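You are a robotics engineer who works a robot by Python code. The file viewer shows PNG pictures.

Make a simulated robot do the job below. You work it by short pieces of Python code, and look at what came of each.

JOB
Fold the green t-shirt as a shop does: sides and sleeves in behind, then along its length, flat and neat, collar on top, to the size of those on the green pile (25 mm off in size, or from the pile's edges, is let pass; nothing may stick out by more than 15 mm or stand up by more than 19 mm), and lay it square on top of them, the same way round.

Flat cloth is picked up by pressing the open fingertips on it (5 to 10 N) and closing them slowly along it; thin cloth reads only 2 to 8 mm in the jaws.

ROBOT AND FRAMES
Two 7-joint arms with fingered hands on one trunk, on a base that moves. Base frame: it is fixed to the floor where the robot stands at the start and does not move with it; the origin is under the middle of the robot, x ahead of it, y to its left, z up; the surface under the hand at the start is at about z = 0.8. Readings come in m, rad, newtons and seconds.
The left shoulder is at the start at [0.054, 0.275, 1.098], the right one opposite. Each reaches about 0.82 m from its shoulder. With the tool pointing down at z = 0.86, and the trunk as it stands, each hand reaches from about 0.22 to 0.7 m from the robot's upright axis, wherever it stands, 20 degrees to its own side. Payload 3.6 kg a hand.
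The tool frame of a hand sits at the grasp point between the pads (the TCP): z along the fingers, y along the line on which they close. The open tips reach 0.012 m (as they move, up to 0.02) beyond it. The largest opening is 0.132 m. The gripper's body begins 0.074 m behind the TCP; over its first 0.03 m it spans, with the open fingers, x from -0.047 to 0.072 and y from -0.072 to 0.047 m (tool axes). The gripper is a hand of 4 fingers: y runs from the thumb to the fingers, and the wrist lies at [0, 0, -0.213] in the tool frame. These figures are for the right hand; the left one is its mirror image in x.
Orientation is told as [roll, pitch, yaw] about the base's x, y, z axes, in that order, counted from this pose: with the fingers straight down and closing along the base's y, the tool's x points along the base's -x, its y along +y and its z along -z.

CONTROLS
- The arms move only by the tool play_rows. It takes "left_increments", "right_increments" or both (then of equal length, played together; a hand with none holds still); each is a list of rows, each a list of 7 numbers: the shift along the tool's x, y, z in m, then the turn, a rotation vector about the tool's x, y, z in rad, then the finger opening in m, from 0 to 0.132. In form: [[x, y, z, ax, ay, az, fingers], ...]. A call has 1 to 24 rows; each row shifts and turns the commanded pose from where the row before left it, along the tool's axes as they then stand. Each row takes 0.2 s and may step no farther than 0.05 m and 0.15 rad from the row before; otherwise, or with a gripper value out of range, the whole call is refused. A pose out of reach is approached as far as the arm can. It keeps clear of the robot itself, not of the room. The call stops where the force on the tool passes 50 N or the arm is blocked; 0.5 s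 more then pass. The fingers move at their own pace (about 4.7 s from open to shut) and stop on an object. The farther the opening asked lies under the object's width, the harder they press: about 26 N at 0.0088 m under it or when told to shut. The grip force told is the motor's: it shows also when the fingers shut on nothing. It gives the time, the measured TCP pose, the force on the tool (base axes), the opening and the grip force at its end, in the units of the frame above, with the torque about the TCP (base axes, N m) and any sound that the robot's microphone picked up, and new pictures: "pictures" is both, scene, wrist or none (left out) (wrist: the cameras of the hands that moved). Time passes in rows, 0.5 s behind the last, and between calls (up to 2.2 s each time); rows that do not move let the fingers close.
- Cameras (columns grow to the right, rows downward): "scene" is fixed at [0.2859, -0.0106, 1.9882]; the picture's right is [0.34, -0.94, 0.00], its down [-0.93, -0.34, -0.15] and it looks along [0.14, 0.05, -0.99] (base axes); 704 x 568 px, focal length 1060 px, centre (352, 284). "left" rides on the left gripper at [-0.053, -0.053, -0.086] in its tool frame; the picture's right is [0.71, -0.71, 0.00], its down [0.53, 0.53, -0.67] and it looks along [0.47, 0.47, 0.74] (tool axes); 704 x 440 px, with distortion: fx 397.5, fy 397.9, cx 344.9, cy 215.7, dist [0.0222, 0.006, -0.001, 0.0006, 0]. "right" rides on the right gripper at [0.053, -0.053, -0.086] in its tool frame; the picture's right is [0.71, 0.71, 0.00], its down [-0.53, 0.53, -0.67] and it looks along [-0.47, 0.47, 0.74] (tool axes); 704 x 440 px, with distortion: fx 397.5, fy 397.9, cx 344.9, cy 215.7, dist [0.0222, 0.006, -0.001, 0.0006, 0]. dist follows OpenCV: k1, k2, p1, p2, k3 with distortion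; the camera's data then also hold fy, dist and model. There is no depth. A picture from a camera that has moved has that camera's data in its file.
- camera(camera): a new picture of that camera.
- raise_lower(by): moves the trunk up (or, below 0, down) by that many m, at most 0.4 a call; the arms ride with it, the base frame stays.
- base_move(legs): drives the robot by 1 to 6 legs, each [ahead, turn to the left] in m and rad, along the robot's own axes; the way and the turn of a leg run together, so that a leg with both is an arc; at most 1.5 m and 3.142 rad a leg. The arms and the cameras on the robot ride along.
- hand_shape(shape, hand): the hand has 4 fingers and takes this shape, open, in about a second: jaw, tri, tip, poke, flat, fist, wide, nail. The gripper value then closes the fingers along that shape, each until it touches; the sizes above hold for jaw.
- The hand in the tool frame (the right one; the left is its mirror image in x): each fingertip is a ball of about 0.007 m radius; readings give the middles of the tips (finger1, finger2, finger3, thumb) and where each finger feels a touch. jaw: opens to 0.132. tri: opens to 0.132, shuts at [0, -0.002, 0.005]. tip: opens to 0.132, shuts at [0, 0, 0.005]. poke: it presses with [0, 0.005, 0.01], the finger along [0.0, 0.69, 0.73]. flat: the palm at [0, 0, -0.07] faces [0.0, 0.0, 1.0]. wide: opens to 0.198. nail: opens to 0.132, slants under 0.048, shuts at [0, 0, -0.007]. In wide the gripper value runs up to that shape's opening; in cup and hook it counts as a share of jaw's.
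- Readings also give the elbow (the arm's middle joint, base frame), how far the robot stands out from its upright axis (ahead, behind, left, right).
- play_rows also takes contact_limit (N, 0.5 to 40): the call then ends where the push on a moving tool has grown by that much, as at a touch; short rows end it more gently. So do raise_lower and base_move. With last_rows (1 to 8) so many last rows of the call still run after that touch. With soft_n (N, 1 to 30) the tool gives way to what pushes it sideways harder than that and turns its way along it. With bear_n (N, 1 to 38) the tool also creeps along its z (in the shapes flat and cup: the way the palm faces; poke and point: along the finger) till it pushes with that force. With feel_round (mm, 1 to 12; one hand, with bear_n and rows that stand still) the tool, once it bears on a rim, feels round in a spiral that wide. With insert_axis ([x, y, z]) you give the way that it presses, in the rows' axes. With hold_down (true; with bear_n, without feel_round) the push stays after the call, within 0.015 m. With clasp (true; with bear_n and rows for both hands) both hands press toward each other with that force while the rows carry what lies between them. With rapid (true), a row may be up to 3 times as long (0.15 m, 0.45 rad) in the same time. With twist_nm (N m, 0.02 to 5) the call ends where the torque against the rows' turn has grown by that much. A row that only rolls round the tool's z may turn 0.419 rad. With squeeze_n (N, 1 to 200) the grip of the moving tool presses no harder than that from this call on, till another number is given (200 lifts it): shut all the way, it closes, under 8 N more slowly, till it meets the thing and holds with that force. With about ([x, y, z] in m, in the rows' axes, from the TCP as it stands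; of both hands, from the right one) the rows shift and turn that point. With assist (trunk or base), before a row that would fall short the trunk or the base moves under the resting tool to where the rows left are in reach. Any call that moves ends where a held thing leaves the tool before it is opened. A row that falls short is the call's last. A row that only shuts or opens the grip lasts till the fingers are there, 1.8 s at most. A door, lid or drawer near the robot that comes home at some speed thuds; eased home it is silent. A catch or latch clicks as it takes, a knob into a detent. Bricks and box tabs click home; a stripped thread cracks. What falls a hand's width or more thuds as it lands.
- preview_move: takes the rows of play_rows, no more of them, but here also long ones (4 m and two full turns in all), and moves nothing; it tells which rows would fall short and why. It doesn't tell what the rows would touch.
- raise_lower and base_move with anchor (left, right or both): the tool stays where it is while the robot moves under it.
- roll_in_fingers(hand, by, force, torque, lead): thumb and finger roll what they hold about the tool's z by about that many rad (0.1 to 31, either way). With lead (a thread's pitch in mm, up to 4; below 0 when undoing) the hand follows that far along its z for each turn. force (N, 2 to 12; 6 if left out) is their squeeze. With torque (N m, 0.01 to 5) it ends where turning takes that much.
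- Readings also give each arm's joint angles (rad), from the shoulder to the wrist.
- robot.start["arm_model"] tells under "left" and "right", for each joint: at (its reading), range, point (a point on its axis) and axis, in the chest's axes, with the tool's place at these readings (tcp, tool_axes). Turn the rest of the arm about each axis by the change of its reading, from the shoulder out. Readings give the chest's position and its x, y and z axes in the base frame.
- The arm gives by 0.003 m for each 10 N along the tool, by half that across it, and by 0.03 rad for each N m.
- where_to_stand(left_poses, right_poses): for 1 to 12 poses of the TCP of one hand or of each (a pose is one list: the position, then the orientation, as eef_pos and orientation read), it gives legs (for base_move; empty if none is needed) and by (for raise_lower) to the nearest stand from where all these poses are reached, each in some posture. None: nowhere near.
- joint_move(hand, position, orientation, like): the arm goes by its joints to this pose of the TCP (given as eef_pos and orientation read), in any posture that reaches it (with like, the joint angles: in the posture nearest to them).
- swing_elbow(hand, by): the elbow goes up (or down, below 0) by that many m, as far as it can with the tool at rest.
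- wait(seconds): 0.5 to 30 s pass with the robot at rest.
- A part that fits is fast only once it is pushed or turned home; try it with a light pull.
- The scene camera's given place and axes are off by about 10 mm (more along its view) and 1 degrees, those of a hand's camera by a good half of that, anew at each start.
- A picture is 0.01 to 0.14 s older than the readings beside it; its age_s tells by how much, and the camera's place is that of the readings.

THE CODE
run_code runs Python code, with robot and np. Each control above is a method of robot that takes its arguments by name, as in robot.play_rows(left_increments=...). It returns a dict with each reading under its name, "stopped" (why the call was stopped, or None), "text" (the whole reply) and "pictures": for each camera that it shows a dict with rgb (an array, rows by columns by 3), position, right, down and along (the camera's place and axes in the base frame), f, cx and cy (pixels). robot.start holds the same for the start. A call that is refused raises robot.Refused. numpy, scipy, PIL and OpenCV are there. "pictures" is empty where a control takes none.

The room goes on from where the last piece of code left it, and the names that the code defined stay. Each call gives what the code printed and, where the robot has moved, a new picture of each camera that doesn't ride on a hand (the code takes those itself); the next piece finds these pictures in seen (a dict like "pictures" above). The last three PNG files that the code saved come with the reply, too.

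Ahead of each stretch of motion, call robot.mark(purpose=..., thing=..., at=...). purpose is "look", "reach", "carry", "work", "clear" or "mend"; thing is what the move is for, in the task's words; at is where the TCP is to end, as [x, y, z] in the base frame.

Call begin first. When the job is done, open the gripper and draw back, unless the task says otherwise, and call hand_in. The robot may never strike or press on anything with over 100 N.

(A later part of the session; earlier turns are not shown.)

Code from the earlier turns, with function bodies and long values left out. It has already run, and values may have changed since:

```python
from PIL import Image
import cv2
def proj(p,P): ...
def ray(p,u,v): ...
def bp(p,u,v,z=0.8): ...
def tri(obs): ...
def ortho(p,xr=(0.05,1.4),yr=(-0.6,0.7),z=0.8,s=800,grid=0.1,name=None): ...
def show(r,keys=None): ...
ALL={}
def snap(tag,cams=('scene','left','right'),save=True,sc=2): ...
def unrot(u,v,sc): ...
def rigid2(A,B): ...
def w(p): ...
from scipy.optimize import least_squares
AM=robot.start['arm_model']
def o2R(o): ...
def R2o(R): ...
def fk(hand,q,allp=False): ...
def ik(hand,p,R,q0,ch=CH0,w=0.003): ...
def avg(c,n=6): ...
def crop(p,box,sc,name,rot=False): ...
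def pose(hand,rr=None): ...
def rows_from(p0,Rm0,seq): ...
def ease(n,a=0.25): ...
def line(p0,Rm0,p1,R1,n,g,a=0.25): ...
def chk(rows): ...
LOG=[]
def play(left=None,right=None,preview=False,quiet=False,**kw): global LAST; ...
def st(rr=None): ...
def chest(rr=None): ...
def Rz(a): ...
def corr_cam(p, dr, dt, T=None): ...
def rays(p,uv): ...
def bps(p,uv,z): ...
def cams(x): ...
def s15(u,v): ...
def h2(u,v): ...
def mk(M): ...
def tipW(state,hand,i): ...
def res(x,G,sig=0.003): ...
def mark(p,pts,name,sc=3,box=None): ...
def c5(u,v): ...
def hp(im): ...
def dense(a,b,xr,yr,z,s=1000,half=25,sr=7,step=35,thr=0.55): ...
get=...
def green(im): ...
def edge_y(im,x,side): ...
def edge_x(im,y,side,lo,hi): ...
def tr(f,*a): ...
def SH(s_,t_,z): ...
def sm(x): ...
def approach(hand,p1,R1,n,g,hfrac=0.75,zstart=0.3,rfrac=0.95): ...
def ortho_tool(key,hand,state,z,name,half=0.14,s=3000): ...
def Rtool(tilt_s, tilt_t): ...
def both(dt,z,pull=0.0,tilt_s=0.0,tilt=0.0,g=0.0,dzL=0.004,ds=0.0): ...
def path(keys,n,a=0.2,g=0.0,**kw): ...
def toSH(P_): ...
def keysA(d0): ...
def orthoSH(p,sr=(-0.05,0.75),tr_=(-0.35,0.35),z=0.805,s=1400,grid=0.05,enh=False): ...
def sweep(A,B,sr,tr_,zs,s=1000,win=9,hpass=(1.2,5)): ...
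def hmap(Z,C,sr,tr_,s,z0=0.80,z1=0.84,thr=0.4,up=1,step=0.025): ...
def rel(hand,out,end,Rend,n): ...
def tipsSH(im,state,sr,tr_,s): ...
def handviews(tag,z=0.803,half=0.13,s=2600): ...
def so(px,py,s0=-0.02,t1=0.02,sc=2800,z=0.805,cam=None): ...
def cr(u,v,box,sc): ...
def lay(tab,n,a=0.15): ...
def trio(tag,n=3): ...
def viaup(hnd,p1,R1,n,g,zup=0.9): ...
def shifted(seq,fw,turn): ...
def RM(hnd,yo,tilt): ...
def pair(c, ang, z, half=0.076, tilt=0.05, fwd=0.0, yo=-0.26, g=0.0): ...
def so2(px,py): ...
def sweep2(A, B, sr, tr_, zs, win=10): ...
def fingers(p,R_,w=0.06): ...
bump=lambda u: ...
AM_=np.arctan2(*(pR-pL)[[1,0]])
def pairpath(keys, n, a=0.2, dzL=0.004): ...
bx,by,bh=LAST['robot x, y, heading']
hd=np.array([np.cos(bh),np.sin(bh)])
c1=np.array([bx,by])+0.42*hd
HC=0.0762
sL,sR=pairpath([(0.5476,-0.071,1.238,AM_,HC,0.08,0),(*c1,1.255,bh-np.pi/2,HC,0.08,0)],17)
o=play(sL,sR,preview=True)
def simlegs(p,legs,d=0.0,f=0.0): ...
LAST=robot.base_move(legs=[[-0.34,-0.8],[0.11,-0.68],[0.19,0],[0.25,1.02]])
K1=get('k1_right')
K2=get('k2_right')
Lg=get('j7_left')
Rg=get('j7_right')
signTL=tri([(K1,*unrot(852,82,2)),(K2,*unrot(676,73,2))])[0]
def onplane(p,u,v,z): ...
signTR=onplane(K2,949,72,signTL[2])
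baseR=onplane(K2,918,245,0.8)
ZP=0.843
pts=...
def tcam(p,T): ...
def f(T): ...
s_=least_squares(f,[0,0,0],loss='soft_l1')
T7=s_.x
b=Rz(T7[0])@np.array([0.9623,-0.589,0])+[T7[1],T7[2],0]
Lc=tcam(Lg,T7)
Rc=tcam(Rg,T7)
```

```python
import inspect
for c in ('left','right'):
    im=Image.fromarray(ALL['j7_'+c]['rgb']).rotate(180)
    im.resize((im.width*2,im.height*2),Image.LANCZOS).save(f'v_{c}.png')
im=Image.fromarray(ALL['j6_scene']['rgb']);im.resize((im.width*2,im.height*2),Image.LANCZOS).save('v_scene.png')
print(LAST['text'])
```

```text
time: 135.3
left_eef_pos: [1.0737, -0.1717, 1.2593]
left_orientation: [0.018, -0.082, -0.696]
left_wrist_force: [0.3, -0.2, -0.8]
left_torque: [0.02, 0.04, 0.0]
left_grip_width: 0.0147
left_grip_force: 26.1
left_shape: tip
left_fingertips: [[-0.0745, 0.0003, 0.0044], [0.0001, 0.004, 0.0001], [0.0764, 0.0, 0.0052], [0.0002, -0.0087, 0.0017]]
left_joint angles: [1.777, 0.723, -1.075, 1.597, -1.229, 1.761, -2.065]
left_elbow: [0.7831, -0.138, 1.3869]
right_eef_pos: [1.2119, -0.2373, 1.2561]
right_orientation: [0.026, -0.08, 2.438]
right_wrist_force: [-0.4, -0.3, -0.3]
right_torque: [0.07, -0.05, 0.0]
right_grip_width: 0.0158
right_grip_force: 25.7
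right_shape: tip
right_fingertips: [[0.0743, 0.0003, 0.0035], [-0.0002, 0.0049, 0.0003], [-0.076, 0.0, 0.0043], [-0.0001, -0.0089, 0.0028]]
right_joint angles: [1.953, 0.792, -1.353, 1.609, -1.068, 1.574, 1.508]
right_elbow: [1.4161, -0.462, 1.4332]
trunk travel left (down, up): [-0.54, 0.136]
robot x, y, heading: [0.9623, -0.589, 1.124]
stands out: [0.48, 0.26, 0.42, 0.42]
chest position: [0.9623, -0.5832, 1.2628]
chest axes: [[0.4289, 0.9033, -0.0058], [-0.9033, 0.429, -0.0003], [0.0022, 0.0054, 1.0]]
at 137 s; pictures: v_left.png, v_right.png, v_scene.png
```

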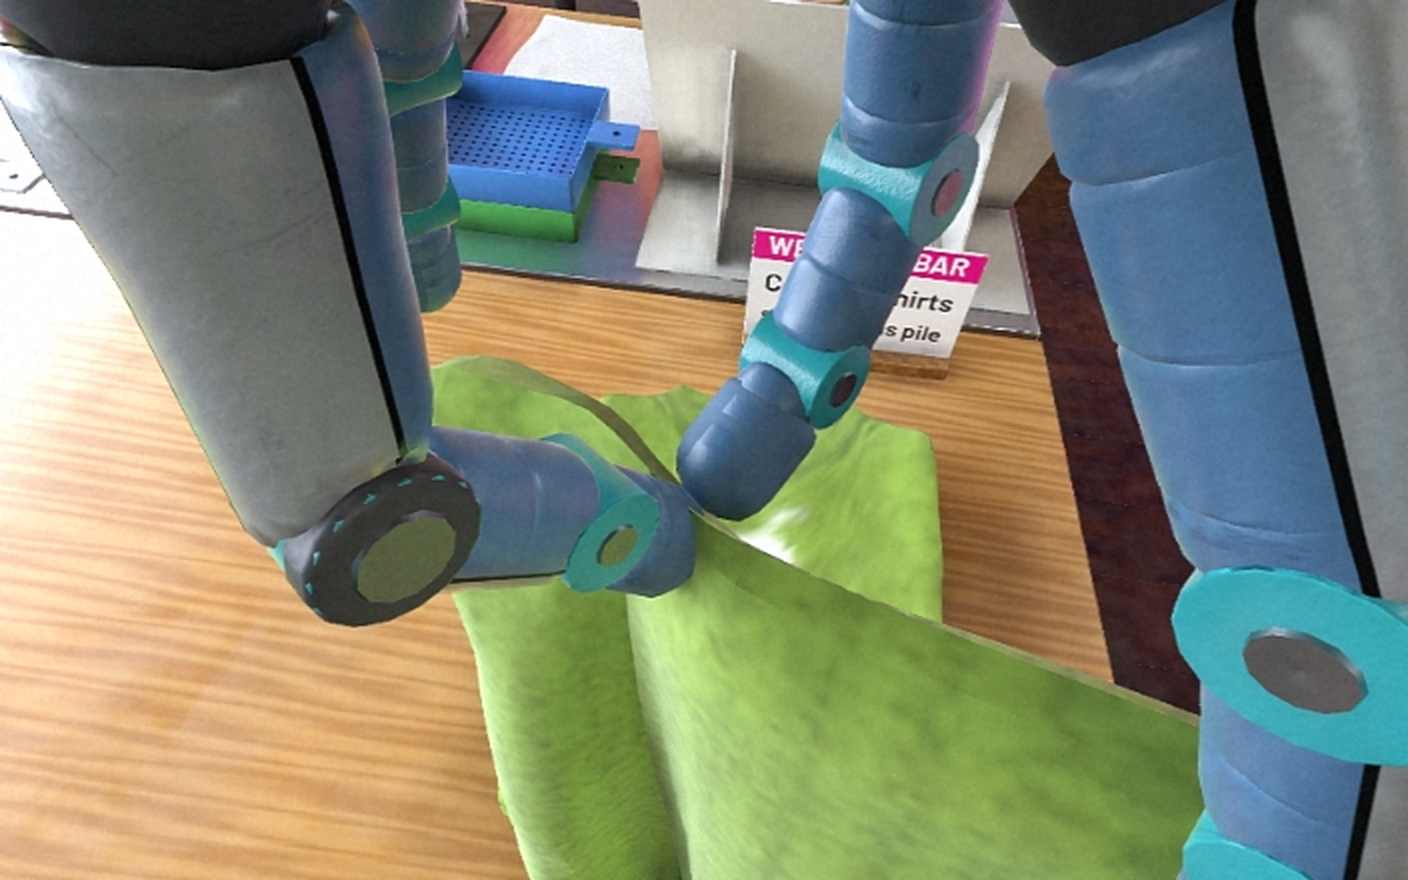

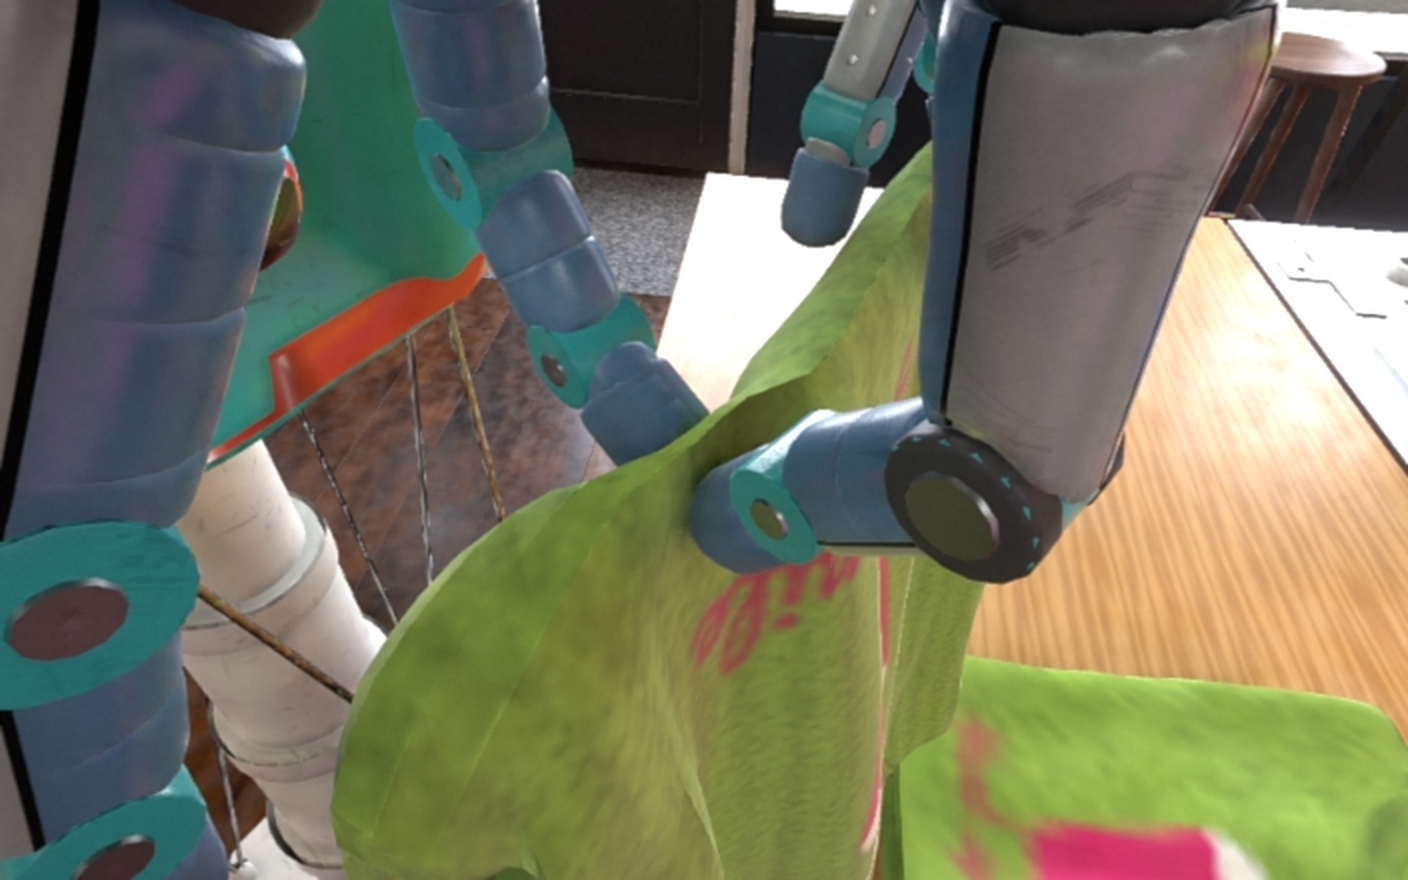

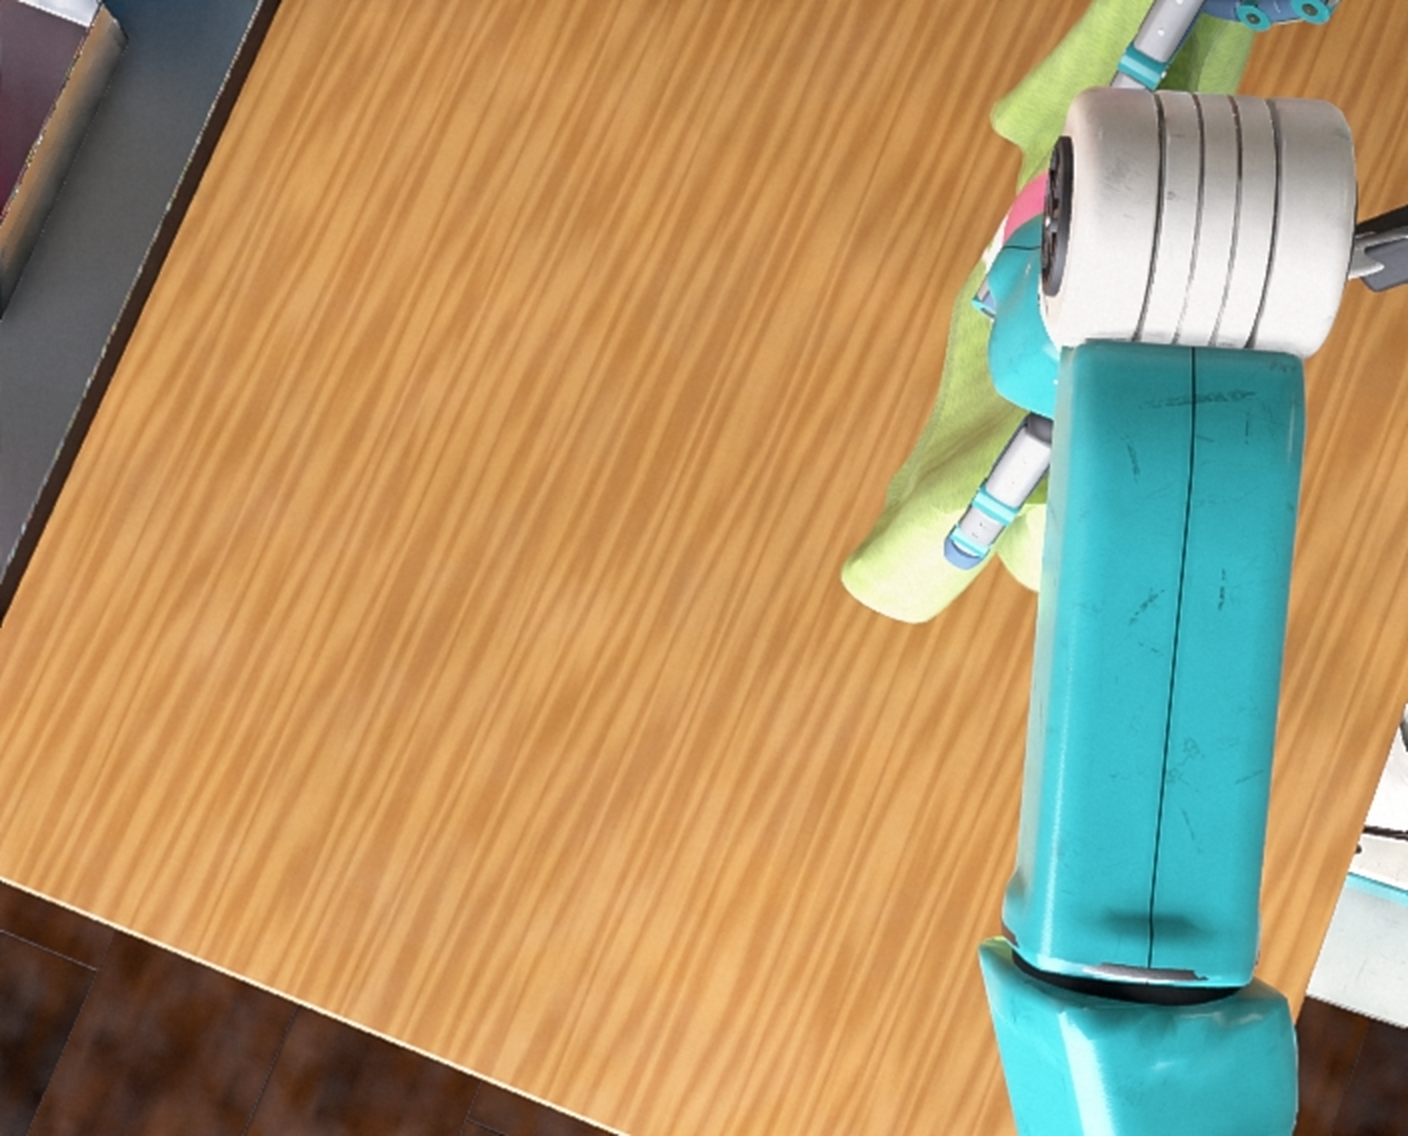

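```python
print(np.round(AM['left']['range'],2).tolist());print(np.round(AM['right']['range'],2).tolist())
def W2T(p,T): return Rz(-T[0])@(np.array(p,float)-np.array([T[1],T[2],0]))
def T2W(p,T): return Rz(T[0])@np.array(p,float)+np.array([T[1],T[2],0])
def keysT(keys,T):
    o=[]
    for k in keys:
        p=W2T([k[0],k[1],k[2]],T);o.append((p[0],p[1],p[2],k[3]-T[0],*k[4:]))
    return o
T7=(-0.0171,-0.0026,0.0216)
def trial(leg,fw,yfar=0.245,verbose=False):
    rp=LAST['robot x, y, heading'];e=simlegs(rp,[leg])[0];dh=e[2]-rp[2]
    mv=lambda p:Rz(dh)@(np.array(p)-np.array([rp[0],rp[1],0]))+np.array([e[0],e[1],0])
    c0,Cx=chest();ch=(mv(c0),Rz(dh)@Cx)
    cm=mv((pose('left')[0]+pose('right')[0])/2);d=pose('right')[0]-pose('left')[0];a0=np.arctan2(d[1],d[0])+dh
    cw=T2W(cm,T7)
    keys=[(cw[0],cw[1],1.256,a0+T7[0],HC,0.08,0),(1.10,0.12,1.256,-0.04,HC,0.08,fw[0]*0.6),(1.114,yfar,1.23,-0.025,HC,0.08,fw[0]),(1.113,0.20,1.16,-0.025,HC,0.08,fw[0]),(1.109,0.05,1.01,-0.025,HC,0.07,(fw[0]+fw[1])/2),(1.106,-0.07,0.895,-0.025,HC,0.06,fw[1]),(1.105,-0.108,0.882,-0.025,HC,0.06,fw[1])]
    L_,R_=pairpath(keysT(keys,T7),30)
    print('leg',leg,'robot W',np.round(T2W([e[0],e[1],0],T7)[:2],3),round(e[2]+T7[0],3),'fw',fw)
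    for hand,S in(('left',L_),('right',R_)):
        q=np.array(LAST[hand+'_joint angles']);rg=np.array(AM[hand]['range']);we=0;wr=0;mm=9;dq=0
        for i,(p,R,g) in enumerate(S):
            q2,ep,er,el=ik(hand,p,R,q,ch);dq=max(dq,np.abs(q2-q).max());q=q2;we=max(we,ep);wr=max(wr,er);m=np.minimum(q-rg[:,0],rg[:,1]-q);mm=min(mm,m.min())
            if verbose and i%3==2: print('  ',hand,i,np.round(T2W(p,T7),3),np.round(q,2),round(ep,4),round(er,3),np.round(T2W(el,T7),2))
        print('  ',hand,'max err',round(we,4),round(wr,3),'min margin',round(mm,2),'max dq',round(dq,2))
for leg in([0.10,0.31],[0.10,0.22],[0.08,0.31]):
    for fw in((0.5,0.5),(0.7,0.5),(0.8,0.8)):
        trial(leg,fw)
trial([0.10,0.31],(0.7,0.6),verbose=True)
```

```text
[[-1.15, 2.97], [-0.4, 2.57], [-2.57, 2.57], [0.03, 2.51], [-2.86, 2.86], [-2.01, 2.01], [-3.0, 3.0]]
[[-1.15, 2.97], [-0.4, 2.57], [-2.57, 2.57], [0.03, 2.51], [-2.86, 2.86], [-2.01, 2.01], [-3.0, 3.0]]
leg [0.1, 0.31] robot W [ 0.98  -0.489] 1.417 fw (0.5, 0.5)
   left max err 0.0199 0.099 min margin 0.16 max dq 0.4
   right max err 0.0198 0.097 min margin 0.16 max dq 0.49
leg [0.1, 0.31] robot W [ 0.98  -0.489] 1.417 fw (0.7, 0.5)
   left max err 0.0026 0.012 min margin 0.16 max dq 0.53
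   right max err 0.0004 0.002 min margin 0.22 max dq 0.42
leg [0.1, 0.31] robot W [ 0.98  -0.489] 1.417 fw (0.8, 0.8)
   left max err 0.0 0.0 min margin 0.1 max dq 0.24
   right max err 0.0068 0.096 min margin 0.03 max dq 0.37
leg [0.1, 0.22] robot W [ 0.984 -0.49 ] 1.327 fw (0.5, 0.5)
   left max err 0.0064 0.032 min margin 0.16 max dq 0.4
   right max err 0.0331 0.155 min margin 0.16 max dq 0.43
leg [0.1, 0.22] robot W [ 0.984 -0.49 ] 1.327 fw (0.7, 0.5)
   left max err 0.0 0.0 min margin 0.25 max dq 0.22
   right max err 0.0144 0.062 min margin 0.16 max dq 0.58
leg [0.1, 0.22] robot W [ 0.984 -0.49 ] 1.327 fw (0.8, 0.8)
   left max err 0.0 0.0 min margin 0.06 max dq 0.19
   right max err 0.0058 0.084 min margin 0.03 max dq 0.45
leg [0.08, 0.31] robot W [ 0.973 -0.508] 1.417 fw (0.5, 0.5)
   left max err 0.03 0.144 min margin 0.16 max dq 0.4
   right max err 0.0294 0.139 min margin 0.16 max dq 0.49
leg [0.08, 0.31] robot W [ 0.973 -0.508] 1.417 fw (0.7, 0.5)
   left max err 0.0132 0.06 min margin 0.16 max dq 0.52
   right max err 0.0104 0.046 min margin 0.16 max dq 0.48
leg [0.08, 0.31] robot W [ 0.973 -0.508] 1.417 fw (0.8, 0.8)
   left max err 0.0053 0.023 min margin 0.13 max dq 0.61
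   right max err 0.0069 0.099 min margin 0.03 max dq 0.39
leg [0.1, 0.31] robot W [ 0.98  -0.489] 1.417 fw (0.7, 0.6)
   left 2 [ 0.979 -0.029  1.26 ] [ 1.79  0.68 -1.11  1.51 -1.31  1.74 -2.11] 0.0 0.0 [ 0.69 -0.11  1.39]
   left 5 [1.003 0.037 1.26 ] [ 1.83  0.59 -1.17  1.31 -1.48  1.66 -2.21] 0.0 0.0 [ 0.72 -0.11  1.39]
   left 8 [1.023 0.116 1.26 ] [ 1.86  0.47 -1.25  1.03 -1.64  1.52 -2.35] 0.0 0.0 [ 0.76 -0.11  1.39]
   left 11 [1.035 0.218 1.249] [ 1.86  0.23 -1.31  0.48 -1.78  1.24 -2.63] 0.0001 0.0 [ 0.83 -0.12  1.36]
   left 14 [1.037 0.226 1.197] [ 1.77  0.28 -1.4   0.68 -1.87  1.13 -2.45] 0.0001 0.0 [ 0.81 -0.11  1.34]
   left 17 [1.036 0.154 1.111] [ 1.66  0.44 -1.49  1.24 -2.07  1.16 -1.99] 0.0 0.0 [ 0.75 -0.09  1.31]
   left 20 [1.033 0.077 1.038] [ 1.57  0.45 -1.56  1.54 -2.22  1.24 -1.69] 0.0 0.0 [ 0.74 -0.09  1.29]
   left 23 [1.032 0.003 0.96 ] [ 1.45  0.38 -1.65  1.69 -2.37  1.31 -1.47] 0.0 0.0 [ 0.75 -0.1   1.24]
   left 26 [ 1.03  -0.065  0.9  ] [ 1.34  0.29 -1.73  1.76 -2.5   1.4  -1.3 ] 0.0 0.0 [ 0.76 -0.11  1.2 ]
   left 29 [ 1.029 -0.106  0.886] [ 1.3   0.24 -1.76  1.82 -2.55  1.48 -1.21] 0.0 0.0 [ 0.77 -0.11  1.18]
   left max err 0.0023 0.011 min margin 0.16 max dq 0.48
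   right 2 [ 1.13  -0.048  1.256] [ 1.94  0.78 -1.37  1.54 -1.15  1.56  1.41] 0.0 0.0 [ 1.38 -0.23  1.43]
   right 5 [1.155 0.025 1.256] [ 1.91  0.75 -1.4   1.36 -1.29  1.49  1.2 ] 0.0 0.0 [ 1.37 -0.23  1.42]
   right 8 [1.175 0.109 1.256] [ 1.88  0.66 -1.43  1.1  -1.42  1.35  0.99] 0.0 0.0 [ 1.35 -0.21  1.4 ]
   right 11 [1.187 0.214 1.245] [ 1.82  0.42 -1.43  0.59 -1.5   1.11  0.69] 0.0001 0.0 [ 1.29 -0.19  1.37]
   right 14 [1.19  0.222 1.193] [ 1.73  0.47 -1.49  0.76 -1.6   0.94  0.83] 0.0001 0.0 [ 1.31 -0.18  1.34]
   right 17 [1.188 0.15  1.107] [ 1.65  0.69 -1.6   1.35 -1.91  0.85  1.33] 0.0 0.0 [ 1.38 -0.2   1.33]
   right 20 [1.186 0.073 1.034] [ 1.54  0.78 -1.65  1.7  -2.2   0.9   1.67] 0.0 0.0 [ 1.42 -0.22  1.3 ]
   right 23 [ 1.184e+00 -1.000e-03  9.560e-01] [ 1.38  0.79 -1.69  1.9  -2.47  0.99  1.9 ] 0.0 0.0 [ 1.43 -0.23  1.26]
   right 26 [ 1.182 -0.069  0.896] [ 1.22  0.77 -1.75  2.02 -2.7   1.1   2.05] 0.0 0.0 [ 1.44 -0.24  1.21]
   right 29 [ 1.181 -0.11   0.882] [ 1.15  0.78 -1.78  2.12 -2.81  1.18  2.11] 0.0 0.0 [ 1.45 -0.25  1.19]
   right max err 0.0003 0.001 min margin 0.05 max dq 0.45
at 137 s; pictures: none, as the robot has not moved
```

```python
for r_ in LOG[-8:]:
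    print(r_['time'],r_['left_grip_width'],r_['right_grip_width'],r_['left_fingertips'][1],r_['left_fingertips'][3],r_['right_fingertips'][1],r_['right_fingertips'][3],r_['left_eef_pos'])
for k in ALL:
    if k.endswith('_state') and k[0]=='j':
        r_=ALL[k];print(k,r_['time'],r_['left_grip_width'],r_['right_grip_width'],r_['left_wrist_force'],r_['right_wrist_force'],r_['robot x, y, heading'])
trial([0.102,0.30],(0.8,0.5),verbose=True)
print(signTL,signTR,baseR)
```

```text
92.3 0.0137 0.0158 [-0.0002, 0.0046, 0.0003] [0.0002, -0.0066, 0.002] [-0.0001, 0.0058, 0.001] [-0.0005, -0.0085, 0.002] [0.2192, -0.0086, 0.8803]
94.9 0.0137 0.0158 [-0.0002, 0.0046, 0.0003] [0.0002, -0.0066, 0.002] [-0.0001, 0.0058, 0.001] [-0.0005, -0.0085, 0.002] [0.2245, 0.0597, 0.8281]
98.2 0.0477 0.0496 [-0.0002, 0.0312, 0.0058] [0.0004, -0.0316, 0.0065] [-0.0004, 0.0306, 0.0052] [-0.0003, -0.032, 0.0051] [0.2791, 0.0168, 0.9601]
103.4 0.0584 0.0598 [-0.0002, 0.0371, 0.0067] [0.0002, -0.0366, 0.0051] [-0.0001, 0.0369, 0.0066] [0.0003, -0.0371, 0.005] [0.5475, -0.1451, 0.8449]
111.7 0.0162 0.0168 [-0.0002, 0.0072, 0.0008] [0.0004, -0.0073, 0.0015] [0.0004, 0.0072, 0.001] [0.001, -0.0075, 0.0024] [0.5484, -0.1462, 0.8154]
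114.0 0.0158 0.0166 [0.0004, 0.0061, 0.0016] [0.0002, -0.0087, 0.0017] [0.0004, 0.0072, 0.001] [-0.0002, -0.0093, 0.0022] [0.548, -0.1461, 0.9415]
116.7 0.0155 0.0166 [0.0004, 0.0061, 0.0016] [0.0002, -0.0087, 0.0017] [0.0004, 0.0072, 0.001] [-0.0002, -0.0093, 0.0022] [0.5479, -0.1484, 1.0534]
125.4 0.0149 0.016 [0.0001, 0.005, 0.0007] [0.0002, -0.0087, 0.0017] [-0.0002, 0.0049, 0.0003] [-0.0002, -0.0093, 0.0022] [0.496, -0.0665, 1.2591]
j1_state 99.8 0.0479 0.0496 [0.2, 0.0, 0.0] [-0.1, -0.2, 0.6] [0.5865, -0.4828, 1.604]
j2_state 103.4 0.0584 0.0598 [-0.1, 0.1, -0.1] [0.1, -0.2, 0.4] [0.5865, -0.4829, 1.602]
j3_state 111.7 0.0162 0.0168 [1.1, -0.5, 7.8] [-1.1, 0.2, 7.7] [0.5865, -0.4828, 1.604]
j4_state 114.0 0.0158 0.0166 [0.1, 0.3, -0.3] [0.1, -0.2, -0.3] [0.5865, -0.4828, 1.604]
j5_state 120.0 0.0155 0.0166 [0.1, -0.2, -0.5] [0.2, -0.2, -0.6] [0.5865, -0.4828, 1.604]
j6_state 125.4 0.0149 0.016 [0.3, -0.2, -0.7] [-0.4, 0.0, -0.3] [0.5865, -0.4828, 1.604]
j7_state 135.3 0.0147 0.0158 [0.3, -0.2, -0.8] [-0.4, -0.3, -0.3] [0.9623, -0.589, 1.124]
leg [0.102, 0.3] robot W [ 0.981 -0.487] 1.407 fw (0.8, 0.5)
   left 2 [ 0.983 -0.027  1.26 ] [ 1.79  0.69 -1.11  1.52 -1.32  1.73 -2.1 ] 0.0 0.0 [ 0.69 -0.1   1.39]
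   left 5 [1.005 0.039 1.26 ] [ 1.83  0.61 -1.17  1.36 -1.51  1.64 -2.18] 0.0 0.0 [ 0.72 -0.1   1.39]
   left 8 [1.023 0.118 1.26 ] [ 1.84  0.52 -1.25  1.14 -1.7   1.49 -2.28] 0.0 0.0 [ 0.75 -0.1   1.39]
   left 11 [1.035 0.221 1.248] [ 1.82  0.35 -1.35  0.77 -1.9   1.2  -2.43] 0.0 0.0 [ 0.8  -0.11  1.36]
   left 14 [1.037 0.222 1.191] [ 1.73  0.38 -1.42  0.94 -2.04  1.11 -2.24] 0.0 0.0 [ 0.78 -0.1   1.34]
   left 17 [1.035 0.15  1.106] [ 1.62  0.47 -1.49  1.36 -2.21  1.19 -1.88] 0.0 0.0 [ 0.74 -0.09  1.31]
   left 20 [1.033 0.074 1.035] [ 1.53  0.47 -1.54  1.59 -2.27  1.28 -1.67] 0.0 0.0 [ 0.74 -0.09  1.28]
   left 23 [1.032 0.003 0.959] [ 1.42  0.41 -1.6   1.69 -2.33  1.32 -1.52] 0.0 0.0 [ 0.74 -0.09  1.23]
   left 26 [ 1.03  -0.064  0.901] [ 1.31  0.33 -1.66  1.76 -2.41  1.36 -1.38] 0.0 0.0 [ 0.75 -0.1   1.19]
   left 29 [ 1.029 -0.106  0.886] [ 1.27  0.28 -1.7   1.83 -2.46  1.44 -1.28] 0.0 0.0 [ 0.76 -0.11  1.18]
   left max err 0.0 0.0 min margin 0.25 max dq 0.25
   right 2 [ 1.134 -0.047  1.256] [ 1.94  0.78 -1.37  1.54 -1.16  1.55  1.41] 0.0 0.0 [ 1.38 -0.24  1.43]
   right 5 [1.157 0.027 1.256] [ 1.92  0.75 -1.4   1.39 -1.32  1.46  1.21] 0.0 0.0 [ 1.37 -0.23  1.42]
   right 8 [1.175 0.112 1.256] [ 1.88  0.68 -1.43  1.18 -1.47  1.29  1.04] 0.0 0.0 [ 1.36 -0.21  1.4 ]
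   right 11 [1.188 0.217 1.244] [ 1.8   0.49 -1.45  0.79 -1.6   0.99  0.84] 0.0 0.0 [ 1.31 -0.19  1.37]
   right 14 [1.19  0.218 1.187] [ 1.72  0.55 -1.52  0.97 -1.76  0.84  1.04] 0.0 0.0 [ 1.34 -0.19  1.34]
   right 17 [1.188 0.146 1.102] [ 1.62  0.7  -1.6   1.44 -2.09  0.84  1.47] 0.0 0.0 [ 1.39 -0.21  1.32]
   right 20 [1.186 0.07  1.031] [ 1.52  0.77 -1.64  1.71 -2.25  0.92  1.69] 0.0 0.0 [ 1.42 -0.22  1.3 ]
   right 23 [ 1.184e+00 -1.000e-03  9.550e-01] [ 1.4   0.77 -1.69  1.87 -2.38  0.98  1.84] 0.0 0.0 [ 1.43 -0.23  1.26]
   right 26 [ 1.182 -0.068  0.897] [ 1.27  0.76 -1.74  1.98 -2.52  1.05  1.96] 0.0 0.0 [ 1.44 -0.24  1.22]
   right 29 [ 1.181 -0.11   0.882] [ 1.2   0.77 -1.77  2.09 -2.64  1.13  2.05] 0.0 0.0 [ 1.44 -0.25  1.2 ]
   right max err 0.0 0.0 min margin 0.22 max dq 0.27
[1.088239   0.34934475 0.93292911] [1.29014502 0.34362566 0.93292911] [1.28762343 0.32036675 0.8       ]
at 137 s; pictures: none, as the robot has not moved
```

```python
def grab(tag,r=None,cams=('left','right')):
    for c in cams:
        p=r['pictures'][c] if r is not None else robot.camera(camera=c)['pictures'][c]
        ALL[tag+'_'+c]=p
        im=Image.fromarray(p['rgb']).rotate(180);im.resize((im.width*2,im.height*2),Image.LANCZOS).save(f'{tag}_{c}.png')
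    ALL[tag+'_state']=LAST
def nowkey(T):
    l,r_=pose('left')[0],pose('right')[0];c=T2W((l+r_)/2,T);d=r_-l
    return [c[0],c[1],r_[2],np.arctan2(d[1],d[0])+T[0]]
robot.mark(purpose='carry',thing='green t-shirt',at=[float(v) for v in W2T([1.114,0.255,1.24],T7)])
LAST=robot.base_move(legs=[[0.102,0.30]]);LOG.append(LAST);st();print(LAST['robot x, y, heading'])
grab('m1')
k0=nowkey(T7);print(np.round(k0,3))
if LAST['stopped'] is None and min(LAST['left_grip_width'],LAST['right_grip_width'])>0.011:
    keys=[(*k0,HC,0.08,0),(k0[0]+(1.114-k0[0])*0.68,0.11,1.256,-0.06,HC,0.08,0.45),(1.114,0.255,1.243,-0.025,HC,0.08,0.8)]
    L_,R_=pairpath(keysT(keys,T7),13,a=0.4,dzL=0.0035)
    r=play(L_,R_,pictures='wrist');grab('m2',r)
    print(np.round(nowkey(T7),4))
```

```text
t 139.7 stopped None
left [0.9865, -0.0581, 1.2595] [0.019, -0.082, -0.396] F [0.2, -0.5, -0.7] w 0.0147 gf 26.1
right [1.1377, -0.08, 1.2561] [0.026, -0.08, 2.74] F [-0.2, -0.4, -0.5] w 0.0155 gf 26.2
[0.9989, -0.4861, 1.43]
[ 1.058 -0.066  1.256 -0.161]
{'left_increments': (13, np.float64(0.0351), np.float64(0.089)), 'right_increments': (13, np.float64(0.0366), np.float64(0.089))}
t 146.4 stopped None
left [1.0365, 0.2537, 1.2457] [0.796, 0.131, -0.249] F [0.5, 0.1, -0.3] w 0.0147 gf 25.6
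right [1.1893, 0.2528, 1.243] [-0.773, -0.239, 3.006] F [-1.4, -0.4, 0.2] w 0.0155 gf 26.1
[ 1.1145  0.2558  1.243  -0.023 ]
at 147 s; pictures: scene, m1_right.png, m2_left.png, m2_right.png
```

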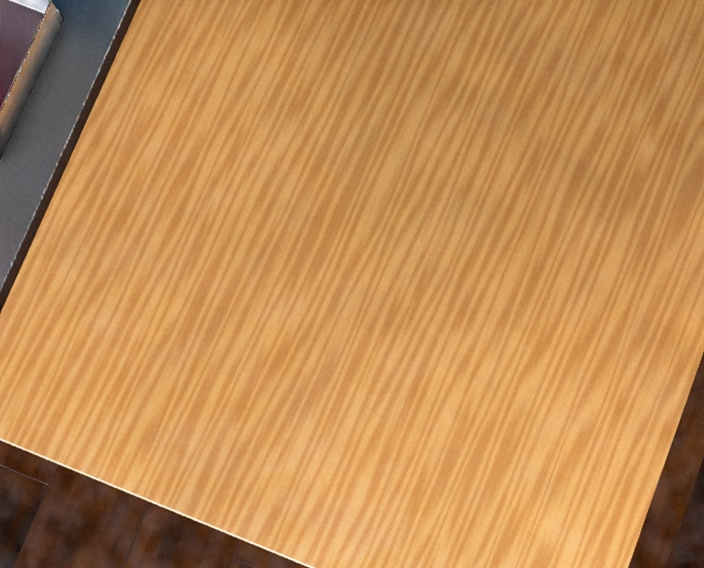

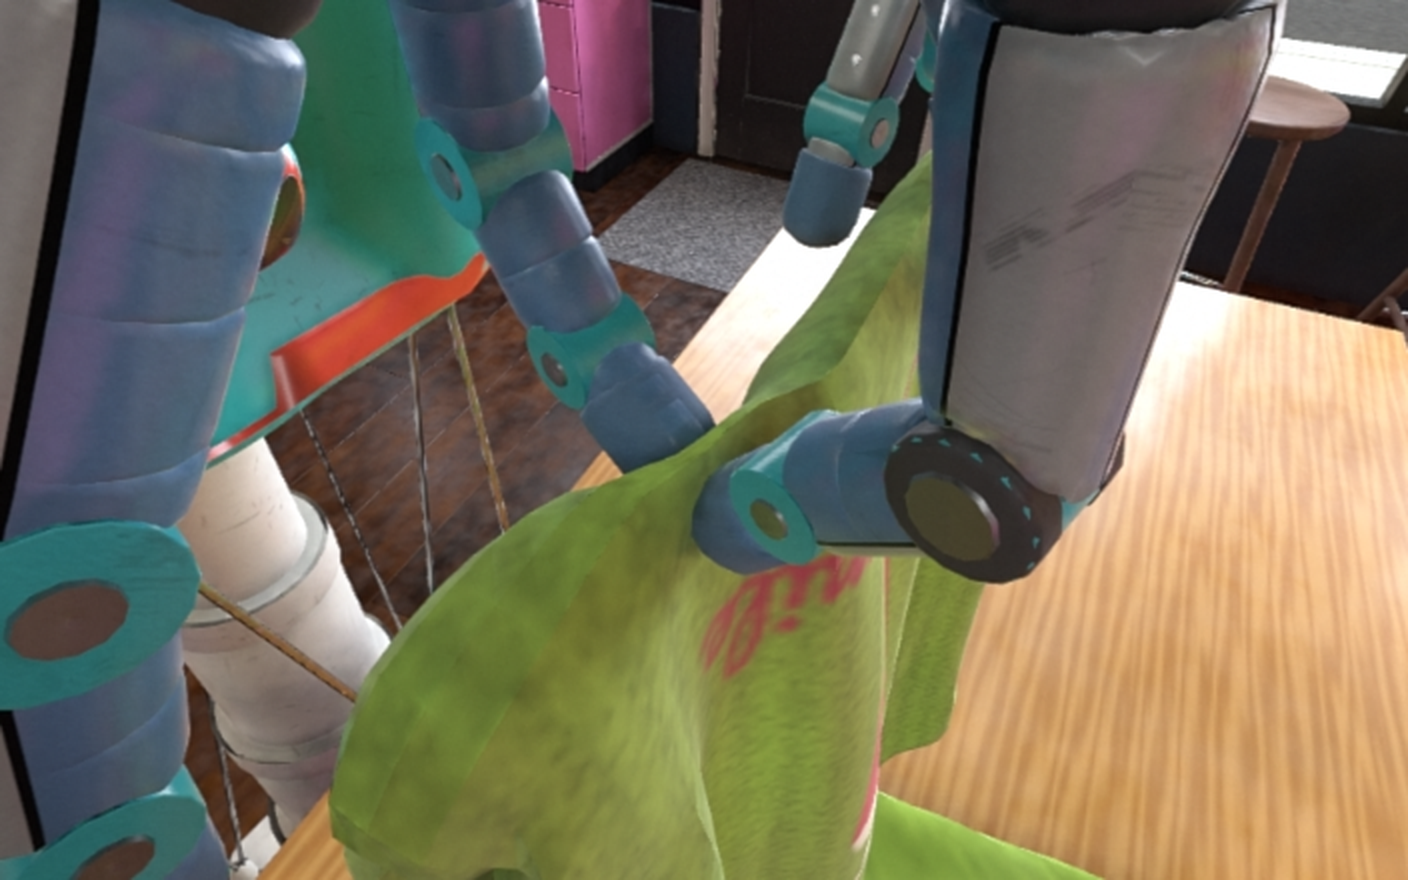

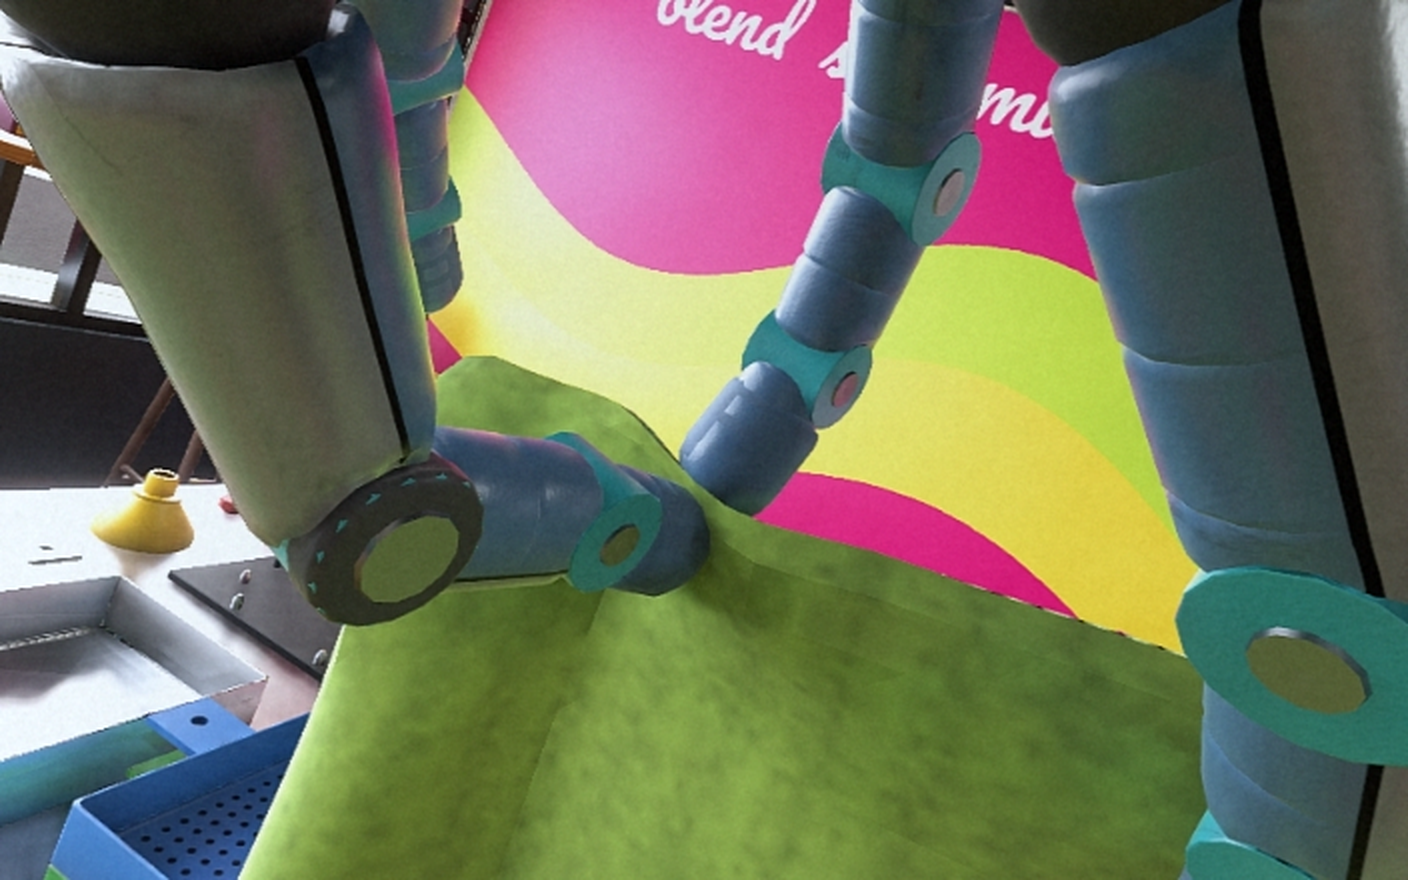

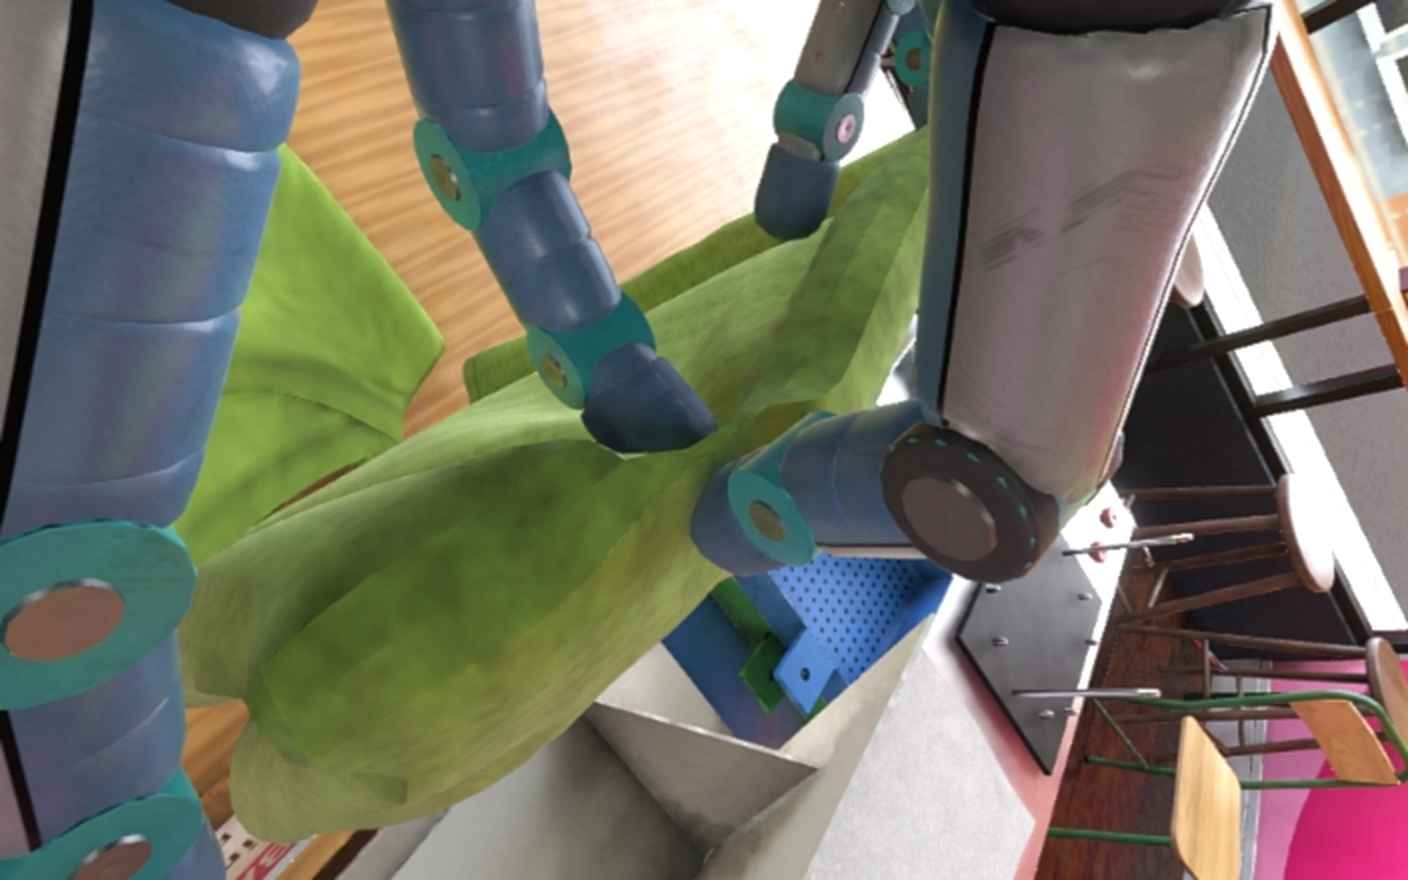

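```python
def overlay(cam,polys,name,sc=2,pts=None):
    im=np.ascontiguousarray(np.array(Image.fromarray(cam['rgb']).rotate(180).resize((704*sc,440*sc),Image.LANCZOS)))
    def px(P):
        uv=proj(cam,np.array(P,float));return np.stack([(703-uv[...,0]+0.5)*sc-0.5,(439-uv[...,1]+0.5)*sc-0.5],-1)
    for P,col in polys:
        P=np.array(P,float);Q=np.concatenate([np.linspace(a,b,20) for a,b in zip(P,P[1:])])
        dep=(Q-cam['position'])@cam['along'];ang=dep/np.linalg.norm(Q-cam['position'],axis=1)
        uv=px(Q)
        for i in range(len(Q)-1):
            if ang[i]>0.55 and ang[i+1]>0.55: cv2.line(im,tuple(int(round(v)) for v in uv[i]),tuple(int(round(v)) for v in uv[i+1]),col,1,cv2.LINE_AA)
    Image.fromarray(im).save(name)
pileP=[[0.968,-0.114,0.84],[0.977,0.222,0.84],[1.04,0.238,0.84],[1.11,0.215,0.84],[1.185,0.234,0.84],[1.251,0.215,0.84],[1.243,-0.121,0.84],[0.968,-0.114,0.84]]
signP=[[signTL[0],0.325,0.8],signTL,signTR,baseR]
for k in('m1_left','m1_right','m2_right'):
    overlay(tcam(get(k),T7),[(pileP,(255,0,0)),(signP,(0,255,255))],k+'_ov.png')
```

```text
at 147 s; pictures: m1_left_ov.png, m1_right_ov.png, m2_right_ov.png
```

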